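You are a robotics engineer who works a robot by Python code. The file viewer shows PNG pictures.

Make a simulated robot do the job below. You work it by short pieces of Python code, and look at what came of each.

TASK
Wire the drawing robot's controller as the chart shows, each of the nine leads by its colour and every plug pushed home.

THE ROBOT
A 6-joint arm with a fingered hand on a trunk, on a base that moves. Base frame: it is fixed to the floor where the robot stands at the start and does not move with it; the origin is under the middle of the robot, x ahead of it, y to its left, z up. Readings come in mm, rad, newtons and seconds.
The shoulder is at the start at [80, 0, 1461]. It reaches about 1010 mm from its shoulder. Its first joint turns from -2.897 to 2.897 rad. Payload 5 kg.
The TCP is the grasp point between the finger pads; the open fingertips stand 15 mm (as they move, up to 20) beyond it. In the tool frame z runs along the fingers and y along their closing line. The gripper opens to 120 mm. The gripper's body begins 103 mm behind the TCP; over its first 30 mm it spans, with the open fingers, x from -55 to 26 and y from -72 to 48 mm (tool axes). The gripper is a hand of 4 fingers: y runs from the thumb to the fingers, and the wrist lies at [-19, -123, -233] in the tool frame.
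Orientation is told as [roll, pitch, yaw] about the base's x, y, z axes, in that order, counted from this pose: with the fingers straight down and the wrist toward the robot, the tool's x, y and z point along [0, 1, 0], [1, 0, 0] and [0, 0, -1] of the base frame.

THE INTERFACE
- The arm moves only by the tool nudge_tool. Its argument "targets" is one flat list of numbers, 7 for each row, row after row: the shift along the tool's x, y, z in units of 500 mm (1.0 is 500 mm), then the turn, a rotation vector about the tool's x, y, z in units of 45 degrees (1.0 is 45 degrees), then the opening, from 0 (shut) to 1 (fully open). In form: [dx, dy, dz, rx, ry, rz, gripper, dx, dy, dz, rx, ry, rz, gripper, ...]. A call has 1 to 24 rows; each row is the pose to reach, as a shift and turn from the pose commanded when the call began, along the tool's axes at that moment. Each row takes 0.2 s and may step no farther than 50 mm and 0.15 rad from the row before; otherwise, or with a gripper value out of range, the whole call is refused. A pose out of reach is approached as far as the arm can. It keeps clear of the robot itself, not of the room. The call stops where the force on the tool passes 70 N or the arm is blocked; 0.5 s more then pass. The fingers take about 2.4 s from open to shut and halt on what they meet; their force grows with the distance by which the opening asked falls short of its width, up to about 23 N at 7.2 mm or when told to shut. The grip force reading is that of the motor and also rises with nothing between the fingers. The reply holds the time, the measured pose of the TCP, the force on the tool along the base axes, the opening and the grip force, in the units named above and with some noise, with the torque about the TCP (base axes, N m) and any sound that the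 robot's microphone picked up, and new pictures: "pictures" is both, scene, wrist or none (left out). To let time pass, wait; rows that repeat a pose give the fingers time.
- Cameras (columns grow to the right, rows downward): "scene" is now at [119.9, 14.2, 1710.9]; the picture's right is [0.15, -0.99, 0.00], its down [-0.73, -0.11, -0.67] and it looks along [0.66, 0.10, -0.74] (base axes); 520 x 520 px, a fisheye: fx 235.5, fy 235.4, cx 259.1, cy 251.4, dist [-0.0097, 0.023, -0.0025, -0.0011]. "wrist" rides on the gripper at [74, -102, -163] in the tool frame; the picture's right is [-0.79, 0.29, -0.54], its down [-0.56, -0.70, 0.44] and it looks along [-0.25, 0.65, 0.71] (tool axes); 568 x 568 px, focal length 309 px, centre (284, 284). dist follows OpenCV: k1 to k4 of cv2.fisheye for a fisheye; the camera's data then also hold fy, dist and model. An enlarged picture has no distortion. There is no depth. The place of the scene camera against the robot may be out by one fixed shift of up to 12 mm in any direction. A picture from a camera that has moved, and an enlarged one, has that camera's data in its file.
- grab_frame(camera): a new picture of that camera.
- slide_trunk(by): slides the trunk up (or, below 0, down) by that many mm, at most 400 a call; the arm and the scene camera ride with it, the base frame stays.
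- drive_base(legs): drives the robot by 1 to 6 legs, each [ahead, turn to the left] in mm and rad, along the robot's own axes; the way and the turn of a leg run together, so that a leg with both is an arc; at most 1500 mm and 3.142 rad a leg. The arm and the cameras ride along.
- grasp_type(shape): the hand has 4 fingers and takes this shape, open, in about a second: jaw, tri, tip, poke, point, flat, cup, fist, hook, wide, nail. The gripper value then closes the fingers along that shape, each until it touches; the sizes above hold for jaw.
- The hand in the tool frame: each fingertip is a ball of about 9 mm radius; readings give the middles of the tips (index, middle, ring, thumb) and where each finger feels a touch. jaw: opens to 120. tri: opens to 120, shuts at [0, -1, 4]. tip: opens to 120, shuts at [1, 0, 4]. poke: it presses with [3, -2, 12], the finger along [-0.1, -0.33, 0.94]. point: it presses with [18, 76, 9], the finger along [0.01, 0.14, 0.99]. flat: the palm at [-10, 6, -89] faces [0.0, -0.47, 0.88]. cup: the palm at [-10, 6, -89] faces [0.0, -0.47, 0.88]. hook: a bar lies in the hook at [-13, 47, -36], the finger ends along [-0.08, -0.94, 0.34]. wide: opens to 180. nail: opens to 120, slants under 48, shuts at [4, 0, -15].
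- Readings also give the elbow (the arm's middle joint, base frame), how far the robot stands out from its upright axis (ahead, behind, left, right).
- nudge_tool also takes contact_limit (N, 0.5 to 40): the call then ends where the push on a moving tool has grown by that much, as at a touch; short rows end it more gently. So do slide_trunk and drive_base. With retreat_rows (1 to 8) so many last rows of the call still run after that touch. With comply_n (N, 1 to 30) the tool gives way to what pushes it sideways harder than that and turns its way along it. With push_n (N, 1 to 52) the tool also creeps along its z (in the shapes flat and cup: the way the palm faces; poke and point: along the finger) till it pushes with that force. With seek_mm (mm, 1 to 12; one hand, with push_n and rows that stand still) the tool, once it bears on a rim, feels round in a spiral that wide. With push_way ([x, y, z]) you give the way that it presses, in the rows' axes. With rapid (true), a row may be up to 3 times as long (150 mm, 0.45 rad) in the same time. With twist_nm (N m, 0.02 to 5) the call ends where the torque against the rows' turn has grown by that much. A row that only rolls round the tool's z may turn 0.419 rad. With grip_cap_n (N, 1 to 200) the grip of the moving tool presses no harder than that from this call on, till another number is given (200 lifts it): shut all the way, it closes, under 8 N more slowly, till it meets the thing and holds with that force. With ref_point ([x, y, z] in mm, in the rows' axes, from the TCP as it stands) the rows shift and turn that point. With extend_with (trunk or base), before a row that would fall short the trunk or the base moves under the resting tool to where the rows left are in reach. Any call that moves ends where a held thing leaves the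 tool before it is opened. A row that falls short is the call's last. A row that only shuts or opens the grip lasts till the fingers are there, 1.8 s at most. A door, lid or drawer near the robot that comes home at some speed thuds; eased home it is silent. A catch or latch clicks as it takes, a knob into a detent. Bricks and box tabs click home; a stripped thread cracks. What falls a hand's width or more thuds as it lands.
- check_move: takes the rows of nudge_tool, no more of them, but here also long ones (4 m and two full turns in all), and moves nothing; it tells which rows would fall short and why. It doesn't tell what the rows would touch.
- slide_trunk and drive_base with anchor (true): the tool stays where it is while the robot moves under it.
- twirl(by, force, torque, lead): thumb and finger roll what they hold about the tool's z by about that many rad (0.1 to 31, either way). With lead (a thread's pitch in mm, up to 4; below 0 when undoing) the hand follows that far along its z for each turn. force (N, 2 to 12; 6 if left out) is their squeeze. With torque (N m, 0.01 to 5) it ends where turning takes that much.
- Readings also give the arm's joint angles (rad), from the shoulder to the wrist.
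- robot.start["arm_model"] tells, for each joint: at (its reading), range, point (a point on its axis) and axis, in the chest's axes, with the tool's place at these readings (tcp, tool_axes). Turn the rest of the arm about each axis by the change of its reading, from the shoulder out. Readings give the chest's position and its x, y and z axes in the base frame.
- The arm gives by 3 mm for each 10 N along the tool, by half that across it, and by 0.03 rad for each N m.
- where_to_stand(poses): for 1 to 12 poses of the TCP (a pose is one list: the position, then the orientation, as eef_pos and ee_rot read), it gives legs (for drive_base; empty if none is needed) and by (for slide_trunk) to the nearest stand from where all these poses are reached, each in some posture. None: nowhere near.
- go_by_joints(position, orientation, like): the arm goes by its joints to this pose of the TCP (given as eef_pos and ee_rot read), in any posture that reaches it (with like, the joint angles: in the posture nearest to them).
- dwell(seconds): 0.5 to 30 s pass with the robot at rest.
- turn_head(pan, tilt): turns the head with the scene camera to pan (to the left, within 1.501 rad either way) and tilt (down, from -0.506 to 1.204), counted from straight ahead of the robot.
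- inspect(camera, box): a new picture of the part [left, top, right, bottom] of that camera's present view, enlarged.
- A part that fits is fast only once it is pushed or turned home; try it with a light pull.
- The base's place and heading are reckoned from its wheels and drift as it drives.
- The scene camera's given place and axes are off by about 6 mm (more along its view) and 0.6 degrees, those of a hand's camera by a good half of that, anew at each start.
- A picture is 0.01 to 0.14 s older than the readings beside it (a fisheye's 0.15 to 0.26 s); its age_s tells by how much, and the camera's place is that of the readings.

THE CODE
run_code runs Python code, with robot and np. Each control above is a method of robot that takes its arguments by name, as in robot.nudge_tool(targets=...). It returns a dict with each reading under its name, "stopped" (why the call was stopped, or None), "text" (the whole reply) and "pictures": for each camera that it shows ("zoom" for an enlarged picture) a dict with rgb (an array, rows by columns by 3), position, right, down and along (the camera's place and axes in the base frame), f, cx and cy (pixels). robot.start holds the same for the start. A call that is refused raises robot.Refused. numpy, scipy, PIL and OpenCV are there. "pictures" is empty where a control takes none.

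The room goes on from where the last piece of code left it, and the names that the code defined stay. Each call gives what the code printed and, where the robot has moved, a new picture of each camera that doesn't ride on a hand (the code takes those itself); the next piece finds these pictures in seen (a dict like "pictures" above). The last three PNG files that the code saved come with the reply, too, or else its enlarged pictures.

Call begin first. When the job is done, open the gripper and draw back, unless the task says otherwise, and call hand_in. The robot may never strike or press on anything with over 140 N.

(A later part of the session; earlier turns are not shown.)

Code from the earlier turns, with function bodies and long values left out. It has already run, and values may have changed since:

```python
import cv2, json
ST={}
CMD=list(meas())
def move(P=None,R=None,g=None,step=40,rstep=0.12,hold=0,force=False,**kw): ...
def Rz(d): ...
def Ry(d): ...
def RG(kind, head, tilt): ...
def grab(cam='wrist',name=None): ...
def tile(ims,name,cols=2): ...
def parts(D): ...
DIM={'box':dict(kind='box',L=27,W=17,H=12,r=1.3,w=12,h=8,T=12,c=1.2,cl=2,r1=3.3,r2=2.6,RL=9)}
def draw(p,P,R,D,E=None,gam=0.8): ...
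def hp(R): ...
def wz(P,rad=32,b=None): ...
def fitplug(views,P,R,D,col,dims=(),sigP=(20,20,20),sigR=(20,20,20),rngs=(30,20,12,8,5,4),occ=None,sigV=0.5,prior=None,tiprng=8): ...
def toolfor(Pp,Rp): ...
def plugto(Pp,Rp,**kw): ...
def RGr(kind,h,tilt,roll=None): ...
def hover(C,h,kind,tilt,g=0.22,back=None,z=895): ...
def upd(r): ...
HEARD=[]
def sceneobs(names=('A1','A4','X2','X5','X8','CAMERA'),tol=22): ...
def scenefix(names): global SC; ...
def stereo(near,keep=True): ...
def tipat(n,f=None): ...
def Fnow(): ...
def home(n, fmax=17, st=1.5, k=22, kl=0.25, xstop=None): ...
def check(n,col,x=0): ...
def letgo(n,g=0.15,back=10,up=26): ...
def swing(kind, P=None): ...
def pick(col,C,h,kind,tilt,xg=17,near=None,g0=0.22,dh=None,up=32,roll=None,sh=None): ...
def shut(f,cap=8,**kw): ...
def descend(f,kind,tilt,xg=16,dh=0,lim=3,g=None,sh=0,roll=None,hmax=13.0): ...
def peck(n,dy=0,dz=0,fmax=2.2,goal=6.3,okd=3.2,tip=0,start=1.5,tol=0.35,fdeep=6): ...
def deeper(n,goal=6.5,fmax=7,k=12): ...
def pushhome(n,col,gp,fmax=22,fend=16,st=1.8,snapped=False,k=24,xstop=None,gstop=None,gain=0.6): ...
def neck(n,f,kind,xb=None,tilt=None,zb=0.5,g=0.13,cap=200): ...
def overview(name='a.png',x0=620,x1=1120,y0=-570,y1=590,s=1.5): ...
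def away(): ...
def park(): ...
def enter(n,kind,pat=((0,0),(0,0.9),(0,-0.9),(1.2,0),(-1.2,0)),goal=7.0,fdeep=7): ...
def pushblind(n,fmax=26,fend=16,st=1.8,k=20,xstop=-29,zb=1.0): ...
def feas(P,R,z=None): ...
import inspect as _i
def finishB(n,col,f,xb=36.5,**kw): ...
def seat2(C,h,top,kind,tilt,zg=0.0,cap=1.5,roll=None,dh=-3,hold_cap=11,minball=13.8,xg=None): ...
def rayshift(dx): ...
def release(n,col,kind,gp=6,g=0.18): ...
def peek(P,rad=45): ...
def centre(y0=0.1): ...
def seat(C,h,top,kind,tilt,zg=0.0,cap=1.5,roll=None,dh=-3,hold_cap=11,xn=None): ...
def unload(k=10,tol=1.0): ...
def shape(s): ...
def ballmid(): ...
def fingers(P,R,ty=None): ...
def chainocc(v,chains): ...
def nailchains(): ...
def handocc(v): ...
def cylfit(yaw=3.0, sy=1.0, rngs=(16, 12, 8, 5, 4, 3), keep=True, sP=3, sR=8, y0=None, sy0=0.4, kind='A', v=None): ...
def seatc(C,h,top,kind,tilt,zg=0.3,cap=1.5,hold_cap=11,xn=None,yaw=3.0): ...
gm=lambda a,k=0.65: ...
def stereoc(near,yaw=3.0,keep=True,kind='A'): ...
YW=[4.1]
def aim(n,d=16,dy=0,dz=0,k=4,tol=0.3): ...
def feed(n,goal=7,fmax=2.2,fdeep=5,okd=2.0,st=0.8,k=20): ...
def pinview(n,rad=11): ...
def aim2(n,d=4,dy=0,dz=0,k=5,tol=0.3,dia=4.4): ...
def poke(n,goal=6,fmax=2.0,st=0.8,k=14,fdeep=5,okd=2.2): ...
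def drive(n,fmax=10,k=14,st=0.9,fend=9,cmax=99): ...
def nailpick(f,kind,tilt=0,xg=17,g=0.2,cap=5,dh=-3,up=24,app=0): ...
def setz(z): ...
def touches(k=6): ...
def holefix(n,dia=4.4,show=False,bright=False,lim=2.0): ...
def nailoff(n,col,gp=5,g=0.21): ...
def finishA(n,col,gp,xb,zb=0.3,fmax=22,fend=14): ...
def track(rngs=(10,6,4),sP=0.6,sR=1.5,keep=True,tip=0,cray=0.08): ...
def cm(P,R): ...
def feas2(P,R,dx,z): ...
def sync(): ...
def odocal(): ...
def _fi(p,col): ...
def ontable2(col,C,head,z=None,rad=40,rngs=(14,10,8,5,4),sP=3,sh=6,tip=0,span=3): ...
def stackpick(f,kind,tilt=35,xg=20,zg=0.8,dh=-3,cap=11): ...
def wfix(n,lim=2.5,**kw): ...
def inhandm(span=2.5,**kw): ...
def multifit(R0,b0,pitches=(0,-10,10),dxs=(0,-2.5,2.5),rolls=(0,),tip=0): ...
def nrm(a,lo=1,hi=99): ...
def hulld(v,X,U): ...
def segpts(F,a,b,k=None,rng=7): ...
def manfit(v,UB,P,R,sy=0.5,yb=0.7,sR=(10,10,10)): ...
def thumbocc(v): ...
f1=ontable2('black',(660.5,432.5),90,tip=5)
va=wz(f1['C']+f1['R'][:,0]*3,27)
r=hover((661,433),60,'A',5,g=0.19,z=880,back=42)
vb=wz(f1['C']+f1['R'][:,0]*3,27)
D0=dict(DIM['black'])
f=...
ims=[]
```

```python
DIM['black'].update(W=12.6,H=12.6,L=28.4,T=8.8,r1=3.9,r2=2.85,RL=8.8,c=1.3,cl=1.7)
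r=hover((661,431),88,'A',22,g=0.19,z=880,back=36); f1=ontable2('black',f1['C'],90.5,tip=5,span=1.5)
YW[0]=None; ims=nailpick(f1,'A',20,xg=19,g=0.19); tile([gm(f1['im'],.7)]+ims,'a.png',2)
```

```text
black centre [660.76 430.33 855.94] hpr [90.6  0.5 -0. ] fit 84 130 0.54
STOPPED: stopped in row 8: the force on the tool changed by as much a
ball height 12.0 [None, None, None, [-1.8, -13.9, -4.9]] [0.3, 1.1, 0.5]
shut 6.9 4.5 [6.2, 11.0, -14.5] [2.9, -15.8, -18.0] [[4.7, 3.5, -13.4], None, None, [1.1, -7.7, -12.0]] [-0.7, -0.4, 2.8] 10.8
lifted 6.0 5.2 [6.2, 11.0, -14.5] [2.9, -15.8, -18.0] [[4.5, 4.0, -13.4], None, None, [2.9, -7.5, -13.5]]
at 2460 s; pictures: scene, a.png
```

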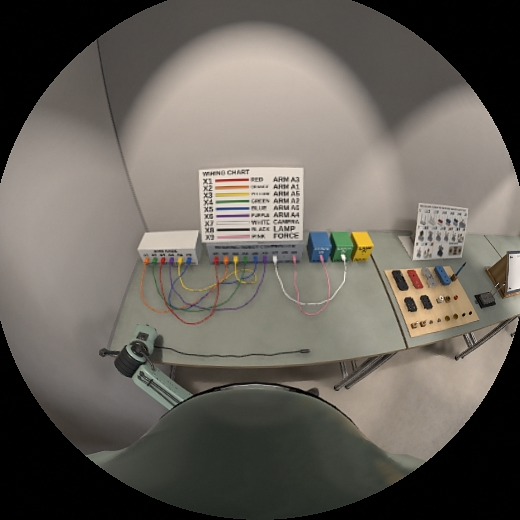

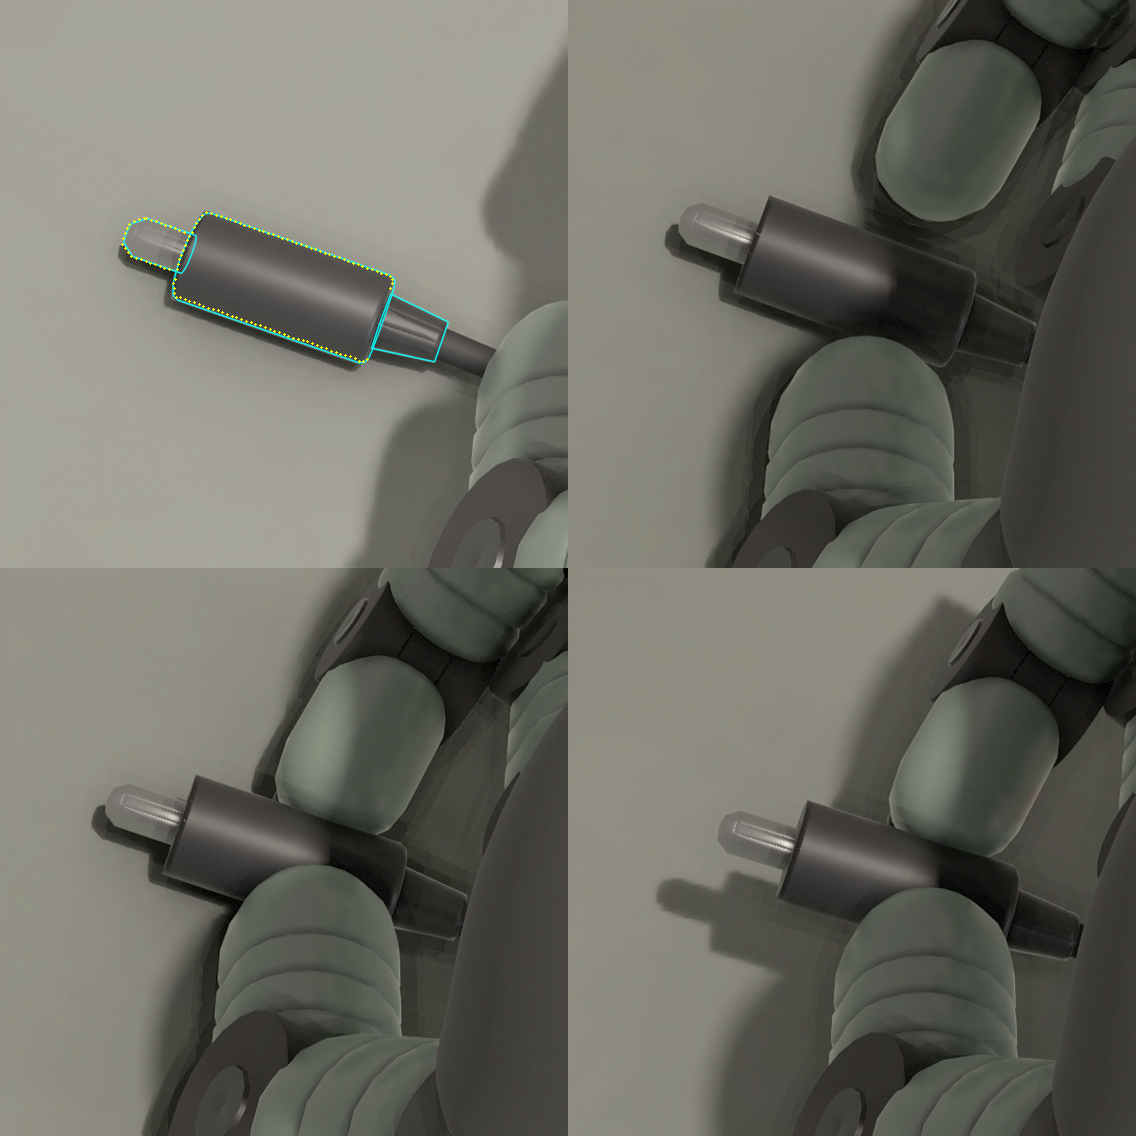

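```python
r=move(hold=10,grip_cap_n=11,force=True); print(r['finger_gap'],r['gripper_force'],r.get('touch'))
m=touches(); f=cylfit(2.5,sy=2,y0=(m[1]+m[4])/2,sy0=.05); a=f['im']
plugto([700,425,910],Rz(82),step=15,rstep=0.08,force=True)
plugto([850,340,955],Rz(50),step=18,rstep=0.08)
plugto([980,180,965],Rz(20),step=18,rstep=0.08)
plugto([1010,-105,950],Rz(2),step=18,rstep=0.08,hold=2); sync()
m=touches(); f=cylfit(2.5,sy=2,y0=(m[1]+m[4])/2,sy0=.05); overview(); tile([gm(a,.7),gm(f['im'],.7),gm(grab('wrist')['rgb'])],'b.png',3)
```

```text
4.7 5.0 [[3.6, 4.4, -13.4], None, None, [2.0, -7.5, -12.3]]
touch [  4.    4.  -12.9] [  2.9  -8.1 -13. ] tips [  5.4  10.1 -13.5] [  4.  -15.9 -15.6] gf 4.9 6
cyl: hpr [88.6 -0.7 -0. ] ball [-19.9   0.9   5.3] tool yaw 0.8 tilt 20.9 fit 77 97 0.39
touch [  4.1   3.1 -12. ] [  3.   -7.9 -12.9] tips [  5.4  10.1 -13.5] [  2.9 -16.2 -15.6] gf 5.0 6
cyl: hpr [-0.4 -0.3 -0.3] ball [-19.6   0.8   5.8] tool yaw -1.5 tilt 21.1 fit 86 102 0.5
at 2483 s; pictures: scene, a.png, b.png
```

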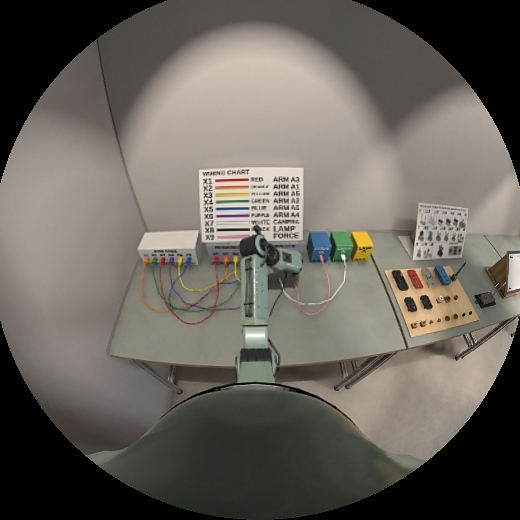

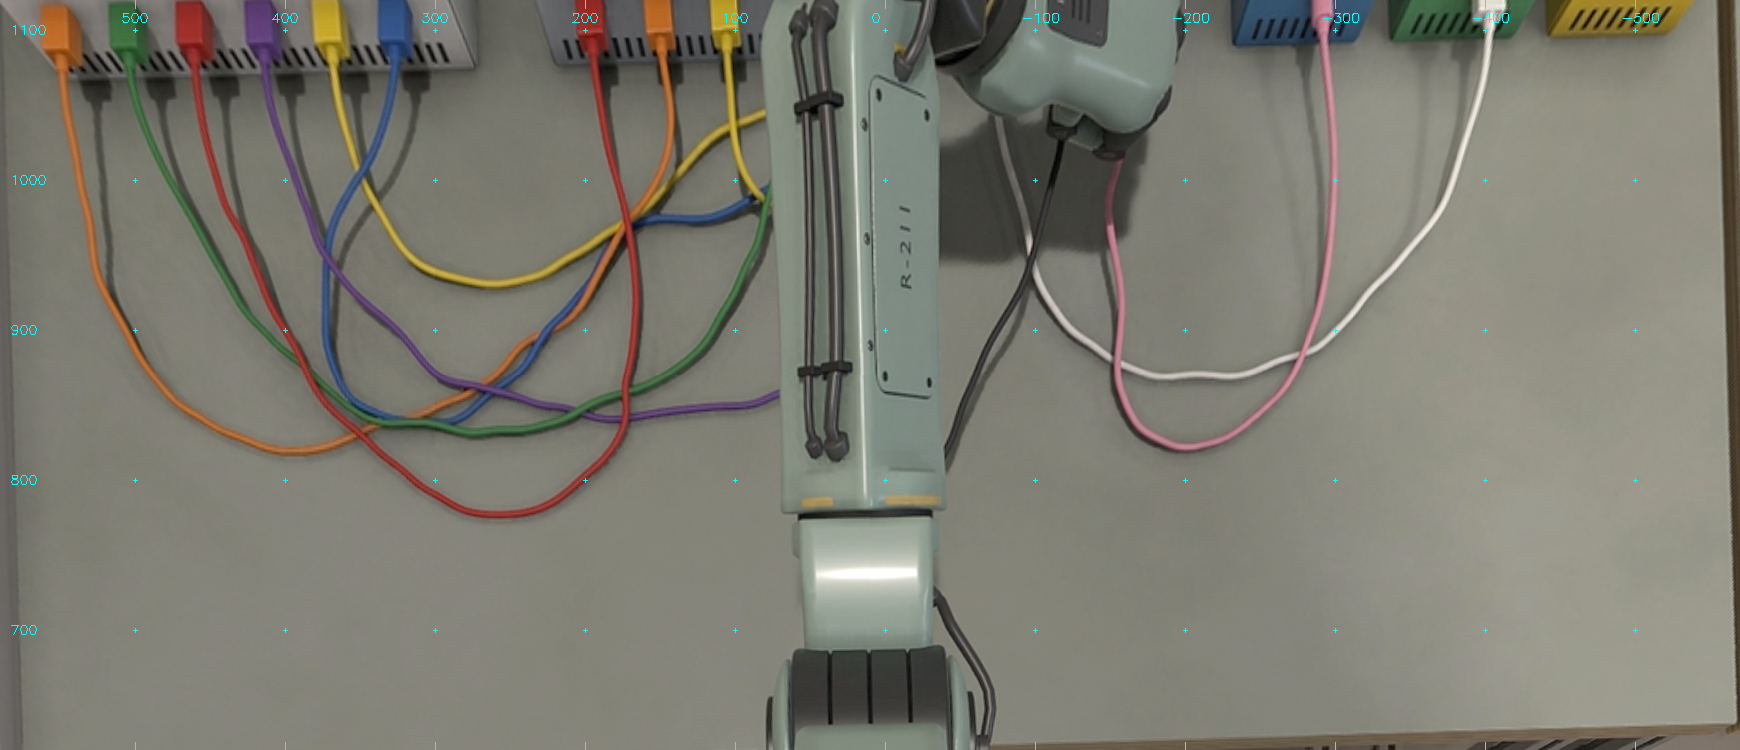

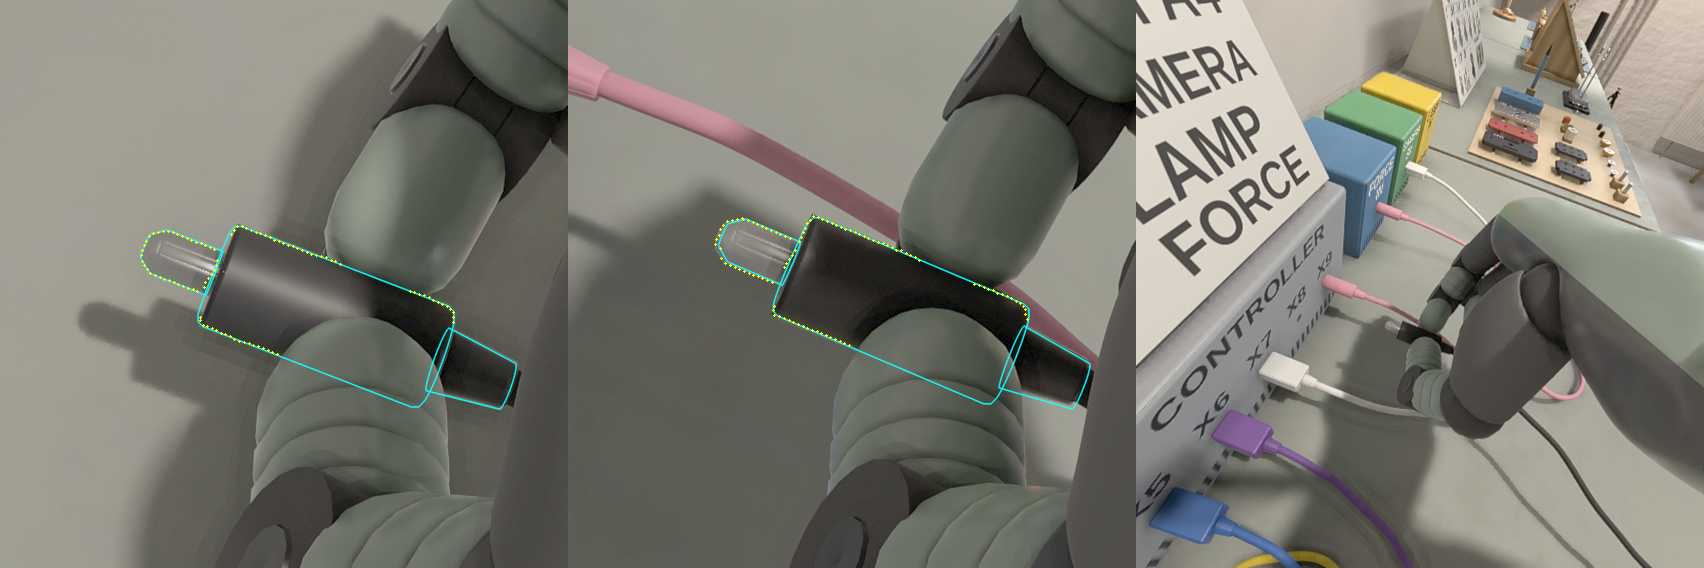

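```python
plugto([1020,-290,960],Rz(-10),step=18,rstep=0.08,hold=2); sync(); overview(x0=560); print(HEARD[-2:])
```

```text
[(2257.8, 'snap'), (2405.8, 'snap')]
at 2487 s; pictures: scene, a.png
```

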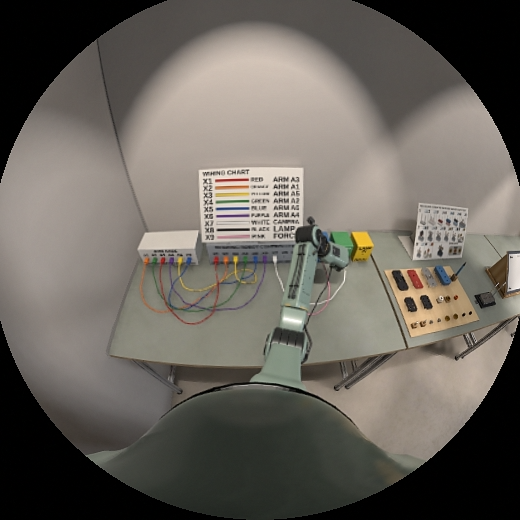

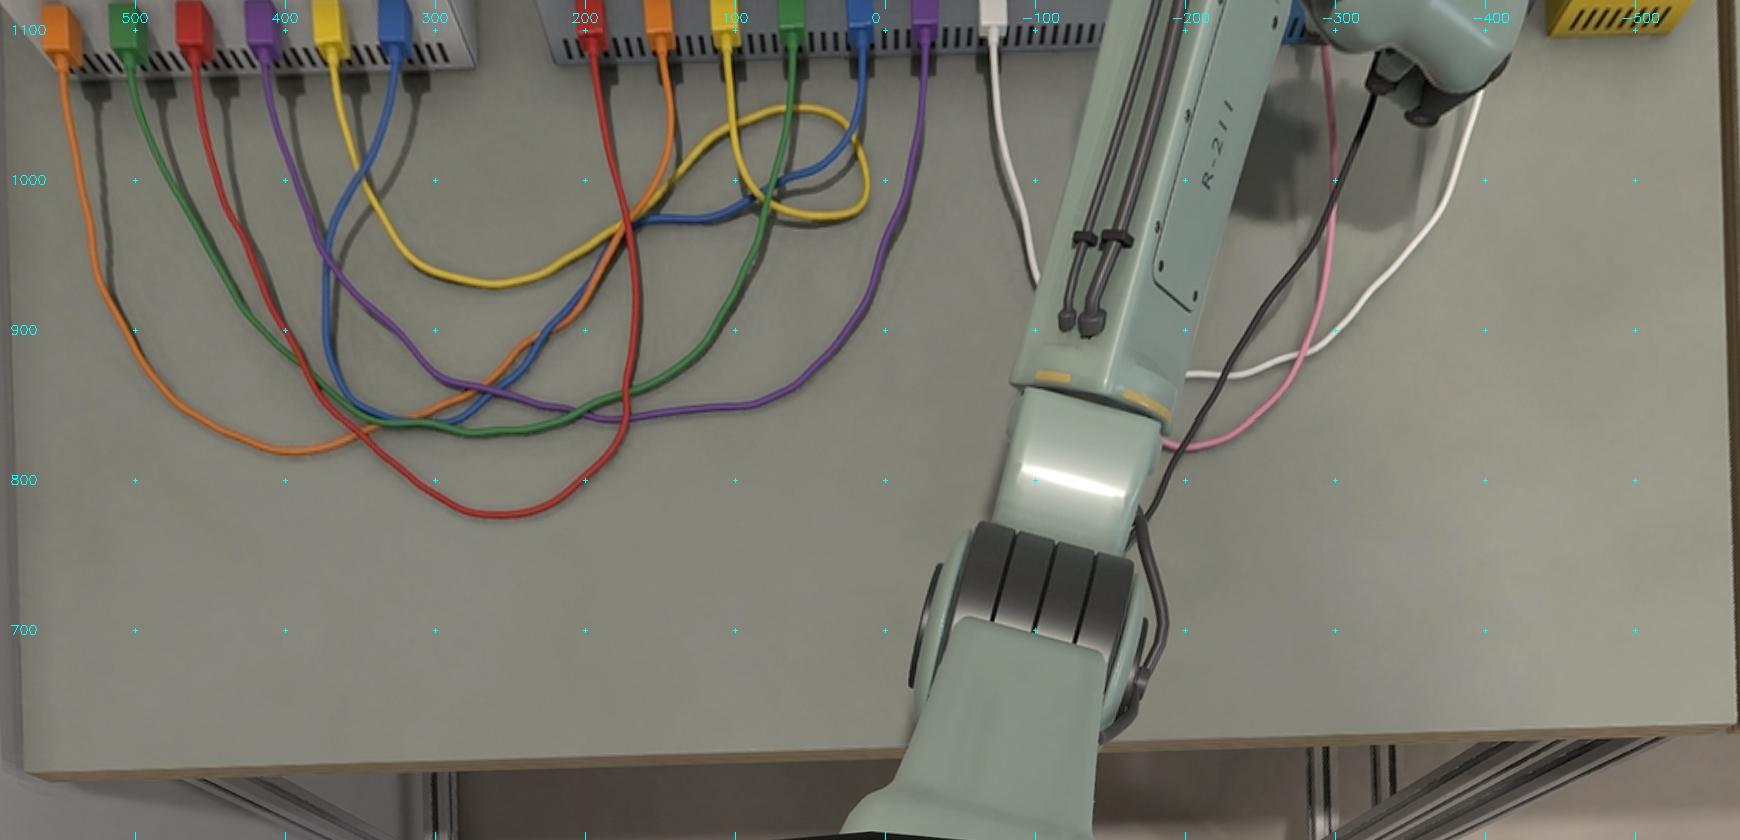

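```python
plugto([1020,-100,965],Rz(2),step=18,rstep=0.08); plugto([1015,170,965],Rz(15),step=18,rstep=0.08,hold=2); sync(); overview(x0=500); print(HEARD[-2:],ST.get('touch'))
```

```text
[(2257.8, 'snap'), (2405.8, 'snap')] [[2.8, 3.6, -10.9], None, None, [2.2, -8.1, -13.0]]
at 2495 s; pictures: scene, a.png
```

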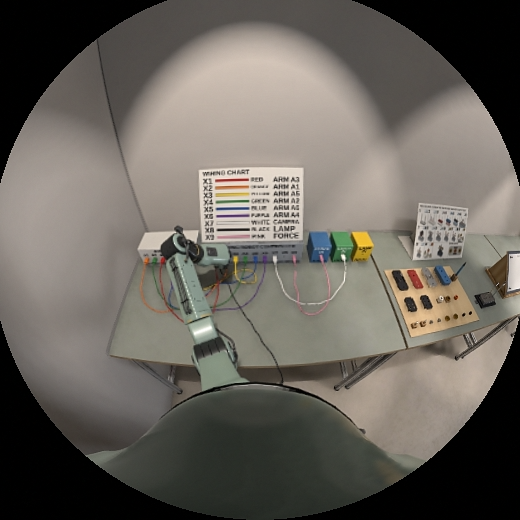

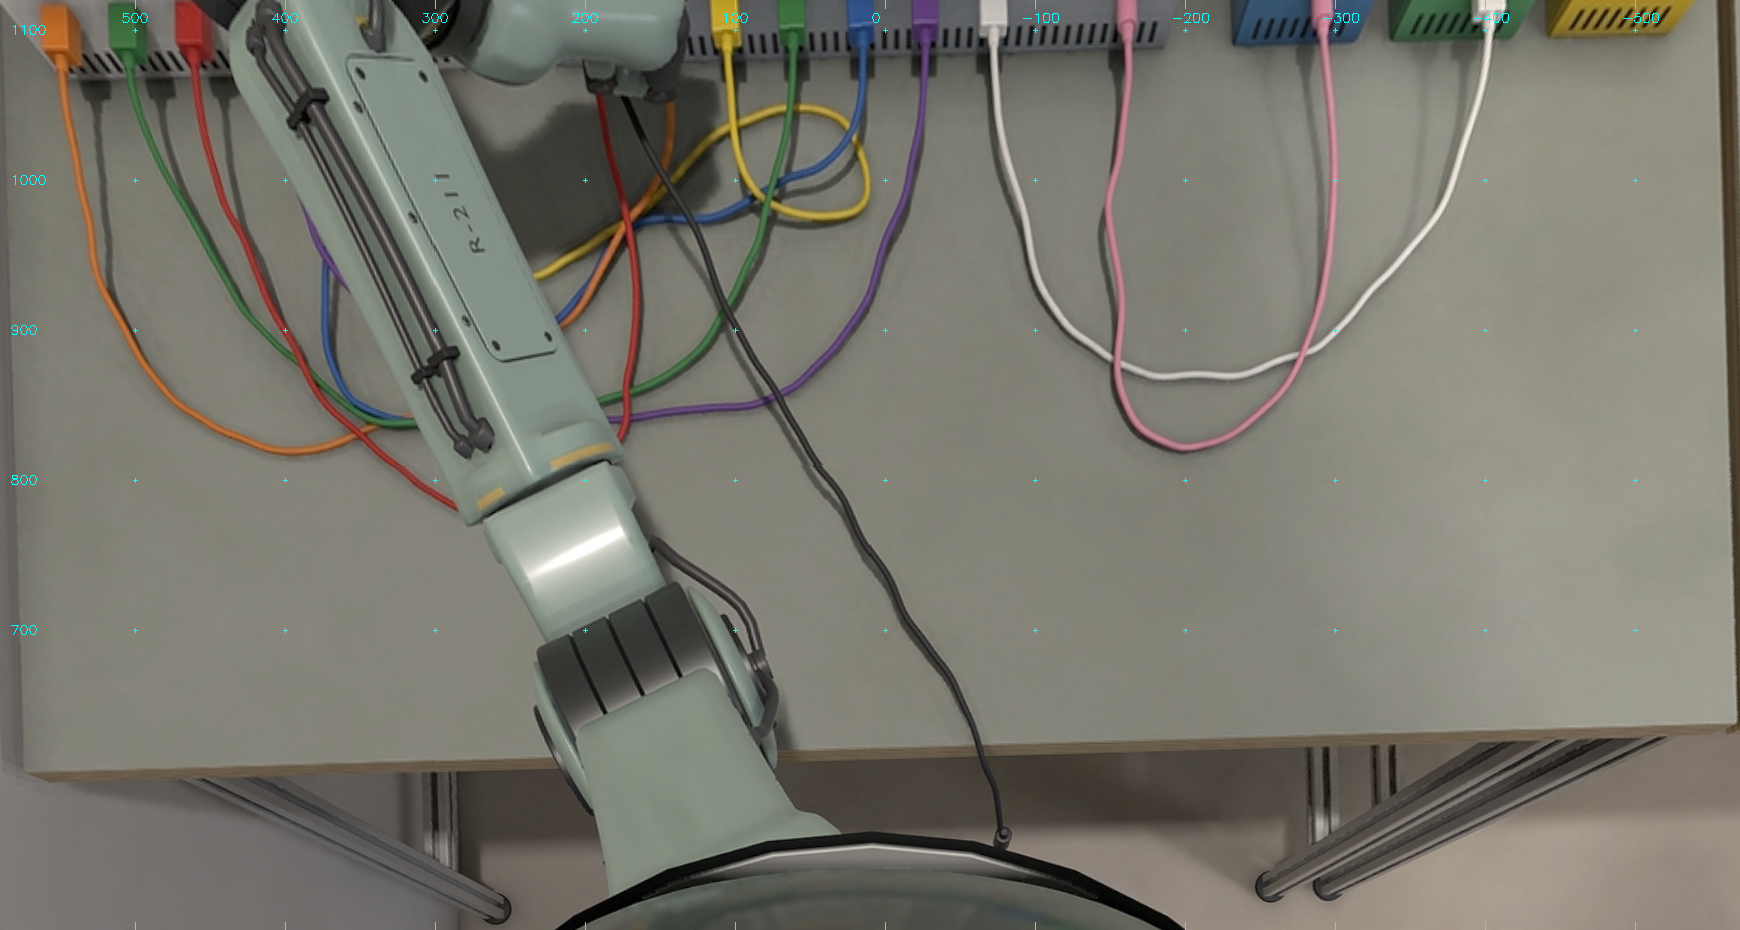

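```python
m=touches(); f=cylfit(2.5,sy=2,y0=(m[1]+m[4])/2,sy0=.05)
P0,R0_=CMD[0].copy(),CMD[1].copy()
WP=[([1010,270,1000],Rz(22)@Ry(-10)),([1010,280,1150],Rz(25)@Ry(-30)),([1010,280,1290],Rz(25)@Ry(-42)),([1010,0,1290],Rz(-10)@Ry(-42)),([1020,-300,1130],Rz(-25)@Ry(-25)),([1025,-480,960],Rz(-10))]
for P,R in WP:
    T=toolfor(np.array(P,float),R); print(P,feas2(*T,0,ST['chest position'][2]),feas2(*T,0,1500),cm(*T)[:60])
print(ST['trunk travel left (down, up)'])
```

```text
touch [  3.1   2.8 -11. ] [  3.   -8.1 -13. ] tips [  5.4  10.1 -13.5] [  2.9 -15.1 -16.2] gf 5.0 6
cyl: hpr [22.4  8.  -0.7] ball [-18.7  -0.1   5.5] tool yaw 6.0 tilt 13.2 fit 78 110 0.51
[1010, 270, 1000] (1.27, 0.24, 75) (1.01, 0.47, 75) every row is in reach
fingertips at the last pose, as now be
[1010, 280, 1150] (1.65, 0.28, 146) (1.52, 0.47, 146) every row is in reach
fingertips at the last pose, as now be
[1010, 280, 1290] (1.77, 0.27, 206) (1.73, 0.43, 212) every row is in reach
fingertips at the last pose, as now be
[1010, 0, 1290] (1.83, 0.12, 200) (1.79, 0.24, 222) every row is in reach
fingertips at the last pose, as now be
[1020, -300, 1130] (1.49, 0.25, 147) (1.35, 0.43, 147) every row is in reach
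fingertips at the last pose, as now be
[1025, -480, 960] (0.56, 0.52, 74) None every row is in reach
fingertips at the last pose, as now be
[-660.0, 180.0]
at 2498 s; pictures: scene, 6491_zoom.png
```

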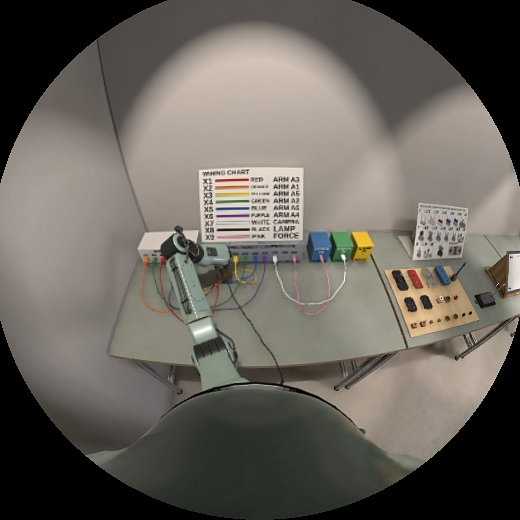

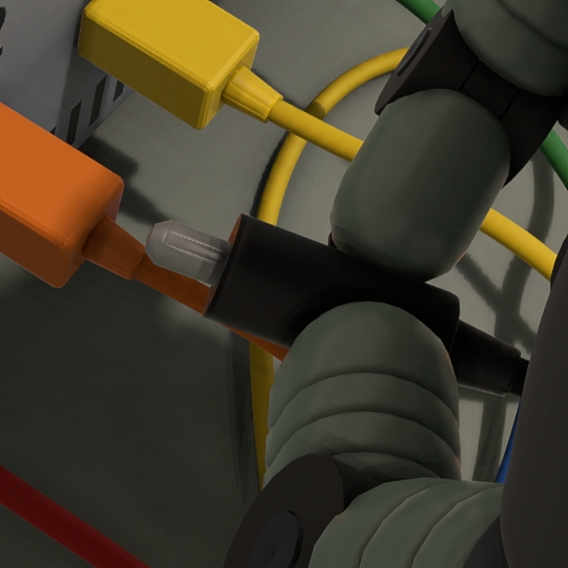

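```python
r=upd(robot.slide_trunk(by=70,anchor=True)); sync()
r=plugto(WP[0][0],WP[0][1],step=10,rstep=0.05); print(r['contact_force'],r.get('touch'))
r=plugto(WP[1][0],WP[1][1],step=8,rstep=0.05,hold=3); print(Fnow(),r.get('touch')); sync()
m=touches(); f=cylfit(3,sy=2,y0=(m[1]+m[4])/2,sy0=.05); overview(x0=500); tile([gm(f['im'],.7)],'b.png',1)
```

```text
[-0.4, 0.3, 0.4] [[3.0, 3.0, -10.8], None, None, [3.3, -8.3, -13.0]]
[ 0.07 -0.11  0.11] [[2.8, 2.6, -10.6], None, None, [2.5, -7.7, -14.0]]
touch [  3.1   3.2 -11.1] [  3.1  -8.  -13.1] tips [  5.4  10.1 -13.5] [  2.9 -15.1 -16.2] gf 5.1 6
cyl: hpr [24.2 29.1  0.2] ball [-18.7   0.2   5.9] tool yaw 5.3 tilt 14.0 fit 80 105 0.49
at 2510 s; pictures: scene, a.png, b.png
```

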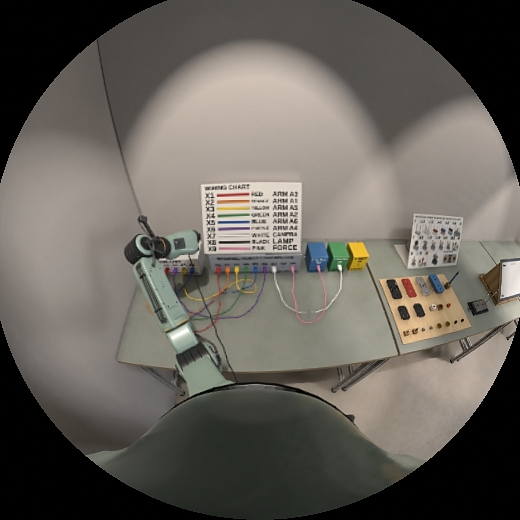

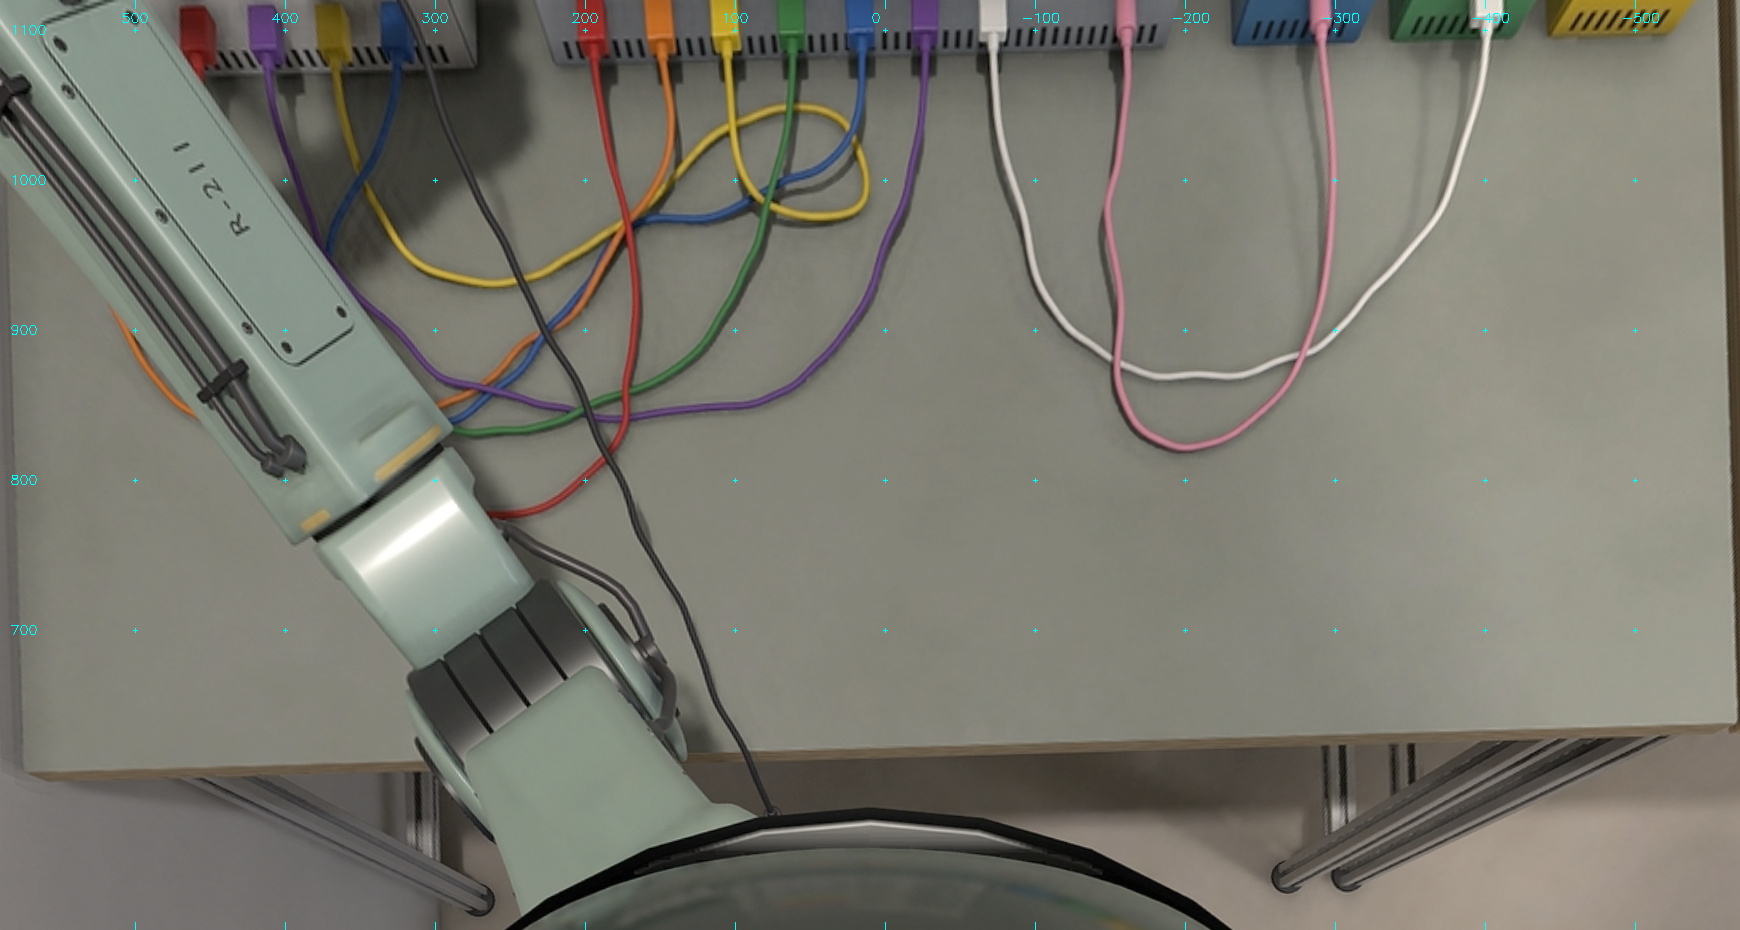

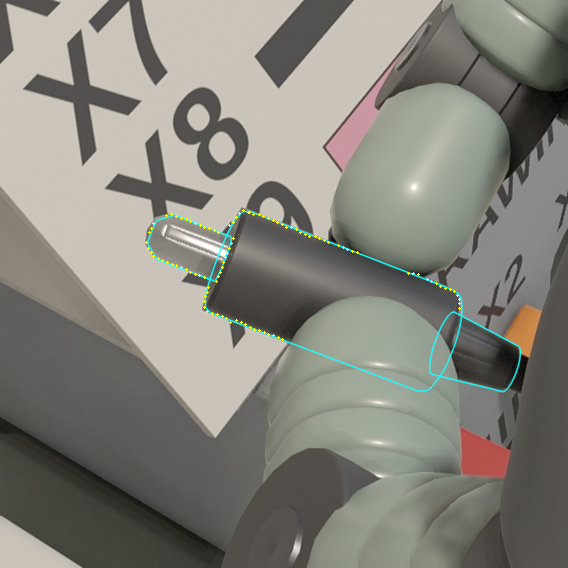

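```python
r=plugto([1045,300,1240],Rz(25)@Ry(-40),step=7,rstep=0.05,hold=3,contact_limit=3); print(Fnow(),r.get('touch'),r['joint angles']); sync()
m=touches(); f=cylfit(3,sy=2,y0=(m[1]+m[4])/2,sy0=.05); overview(x0=500); tile([gm(f['im'],.7)],'b.png',1)
```

```text
[-0.11 -0.07 -0.16] [[3.1, 3.1, -11.5], None, None, [3.1, -7.8, -13.8]] [-0.623, 0.686, 0.0, 1.585, -0.819, -1.534, 1.899]
touch [  3.2   2.9 -10.9] [  3.1  -8.  -13.1] tips [  5.4  10.1 -13.5] [  2.9 -15.1 -16.2] gf 4.8 6
cyl: hpr [23.6 39.3  0.8] ball [-18.7   0.1   5.8] tool yaw 4.3 tilt 14.6 fit 82 106 0.49
at 2518 s; pictures: scene, a.png, b.png
```

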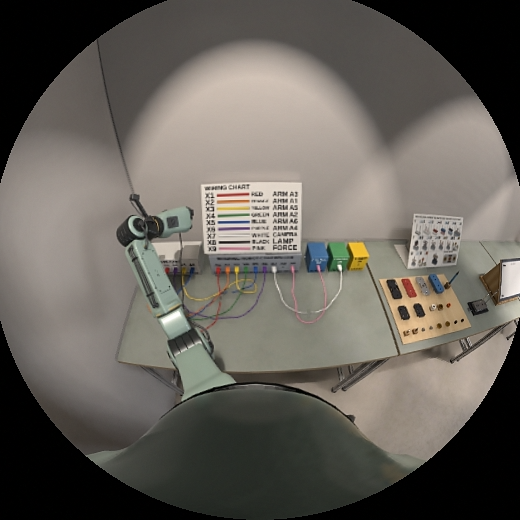

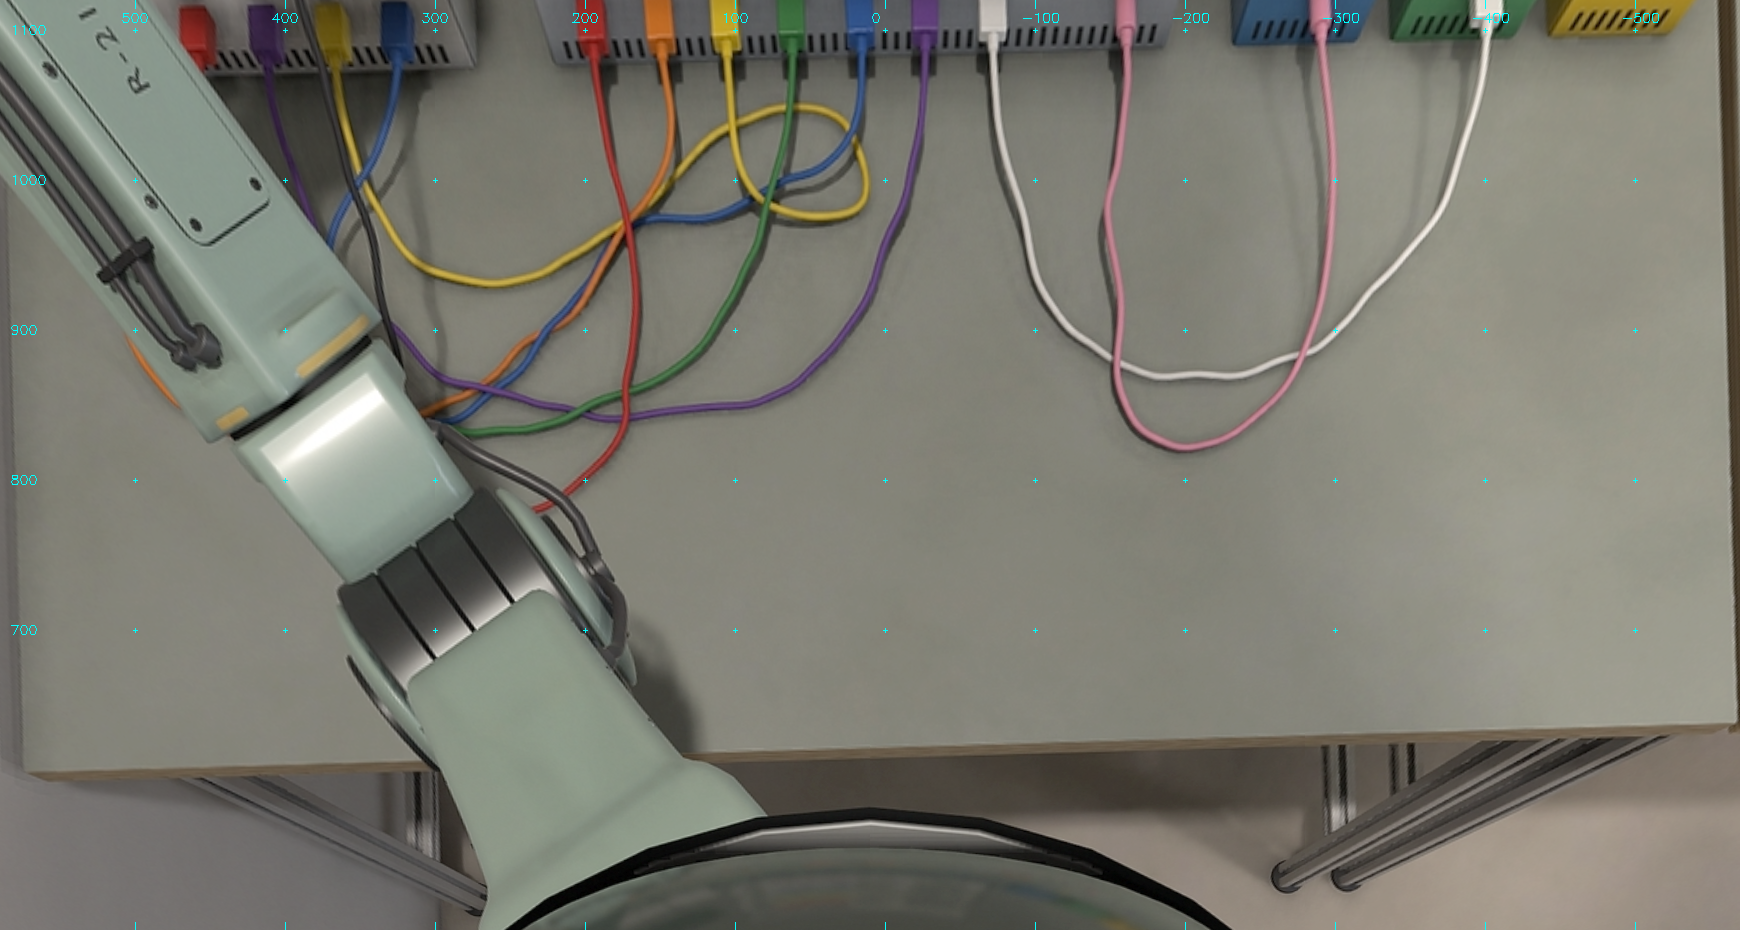

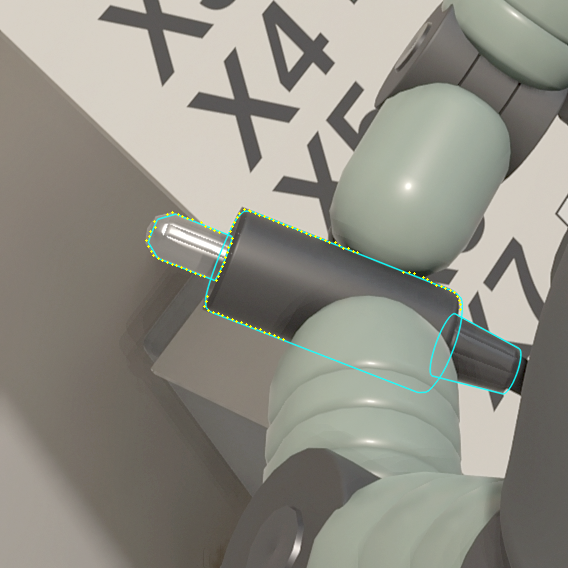

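```python
r=plugto([1055,200,1275],Rz(8)@Ry(-44),step=8,rstep=0.05,contact_limit=3)
r=plugto([1055,0,1275],Rz(-15)@Ry(-44),step=9,rstep=0.05,hold=3,contact_limit=3); print(Fnow(),r.get('touch'),r['joint angles']); sync()
m=touches(); f=cylfit(3,sy=2,y0=(m[1]+m[4])/2,sy0=.05); overview(x0=500); tile([gm(f['im'],.7)],'b.png',1)
```

```text
[-0.15 -0.18 -0.11] [[2.2, 2.9, -9.6], None, None, [2.7, -8.2, -11.9]] [-0.314, 0.698, 0.0, 1.623, -1.073, -1.719, 2.066]
touch [  1.7   2.9 -10.4] [  3.2  -7.9 -12.4] tips [  5.4  10.1 -13.5] [  2.7 -14.9 -17. ] gf 5.0 6
cyl: hpr [-16.1  43.5   0.7] ball [-18.7  -0.1   6.1] tool yaw 3.4 tilt 15.3 fit 97 112 0.44
at 2535 s; pictures: scene, a.png, b.png
```

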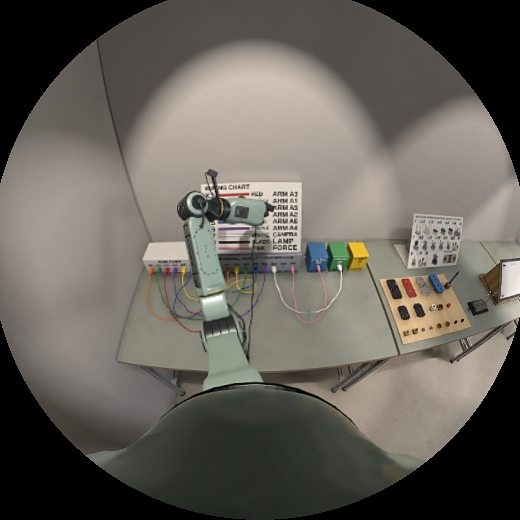

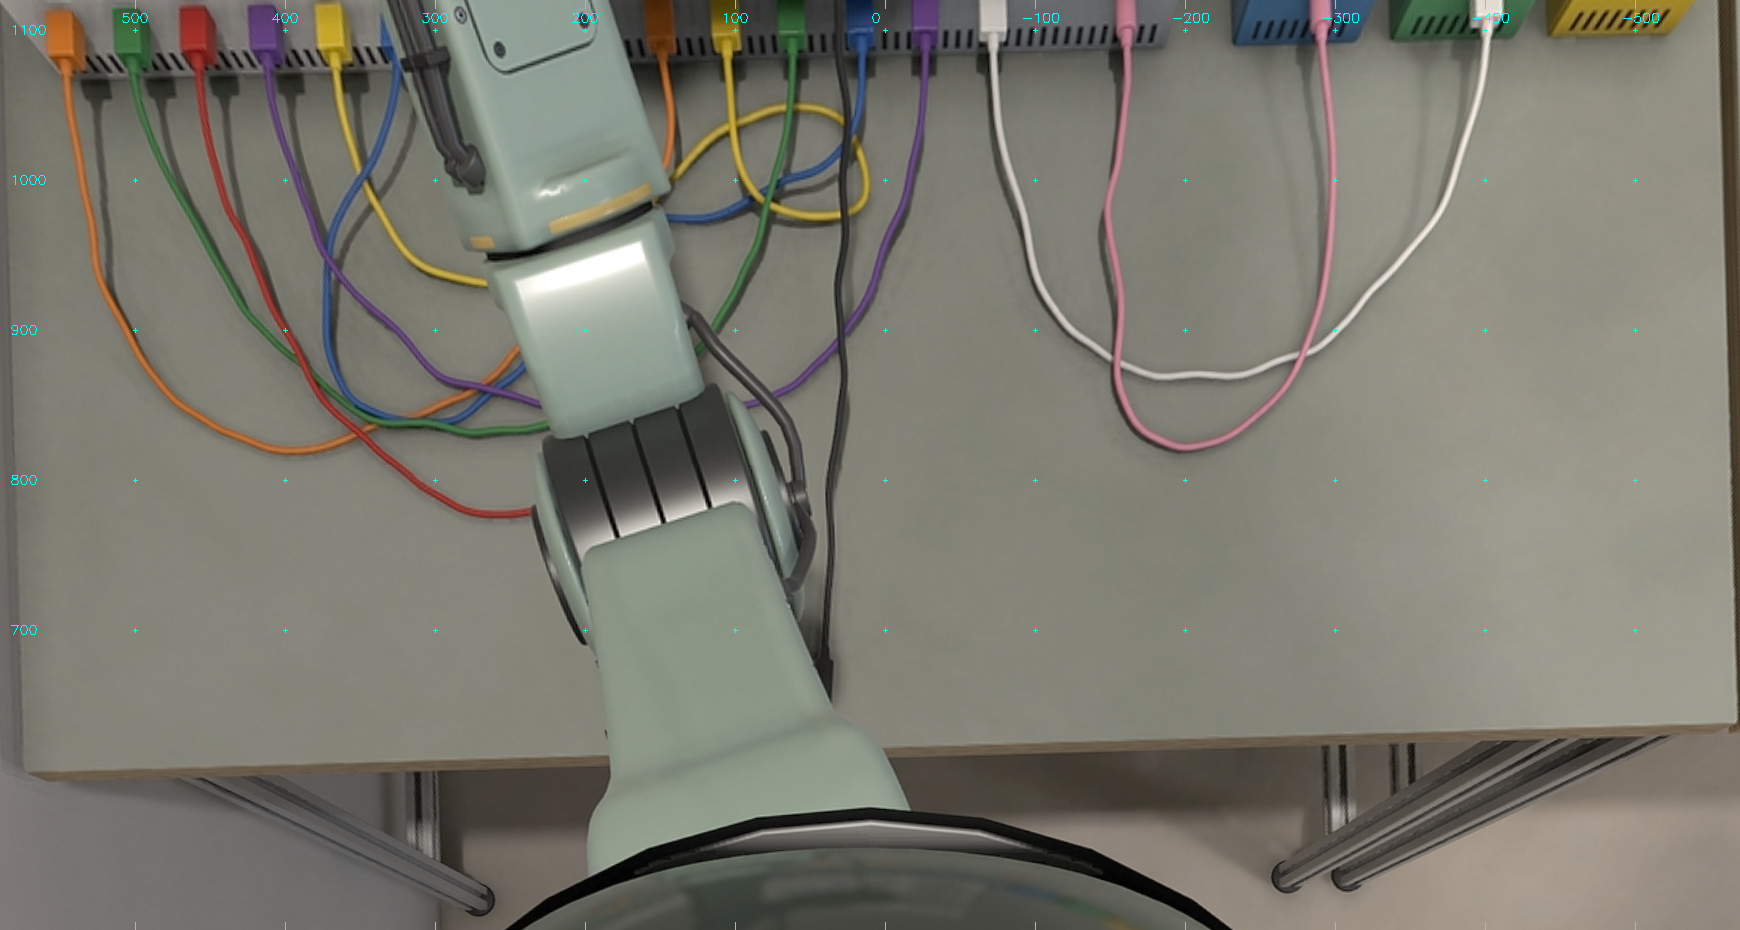

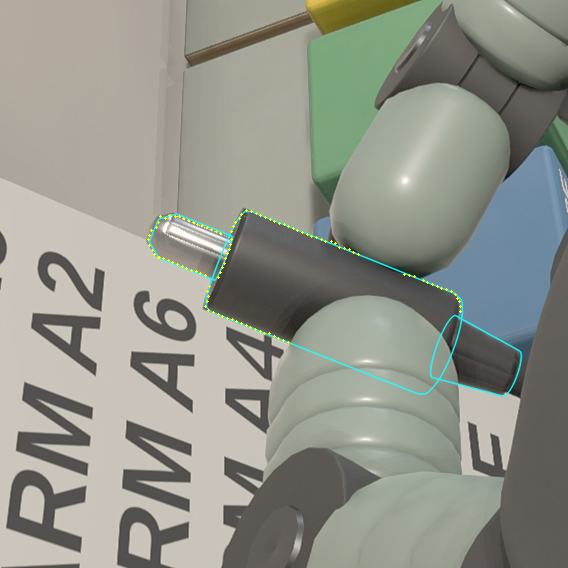

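```python
r=plugto([1055,-150,1205],Rz(-28)@Ry(-36),step=16,rstep=0.06,contact_limit=3)
r=plugto([1050,-300,1100],Rz(-35)@Ry(-24),step=16,rstep=0.06,hold=2,contact_limit=3); print(Fnow(),r.get('touch'),r['joint angles']); sync(); overview(x0=500);
```

```text
[ 0.45 -0.19 -0.09] [[1.5, 3.3, -9.8], None, None, [3.1, -7.9, -11.8]] [0.161, 0.757, 0.0, 1.15, -0.846, -1.62, 2.143]
at 2550 s; pictures: scene, a.png
```

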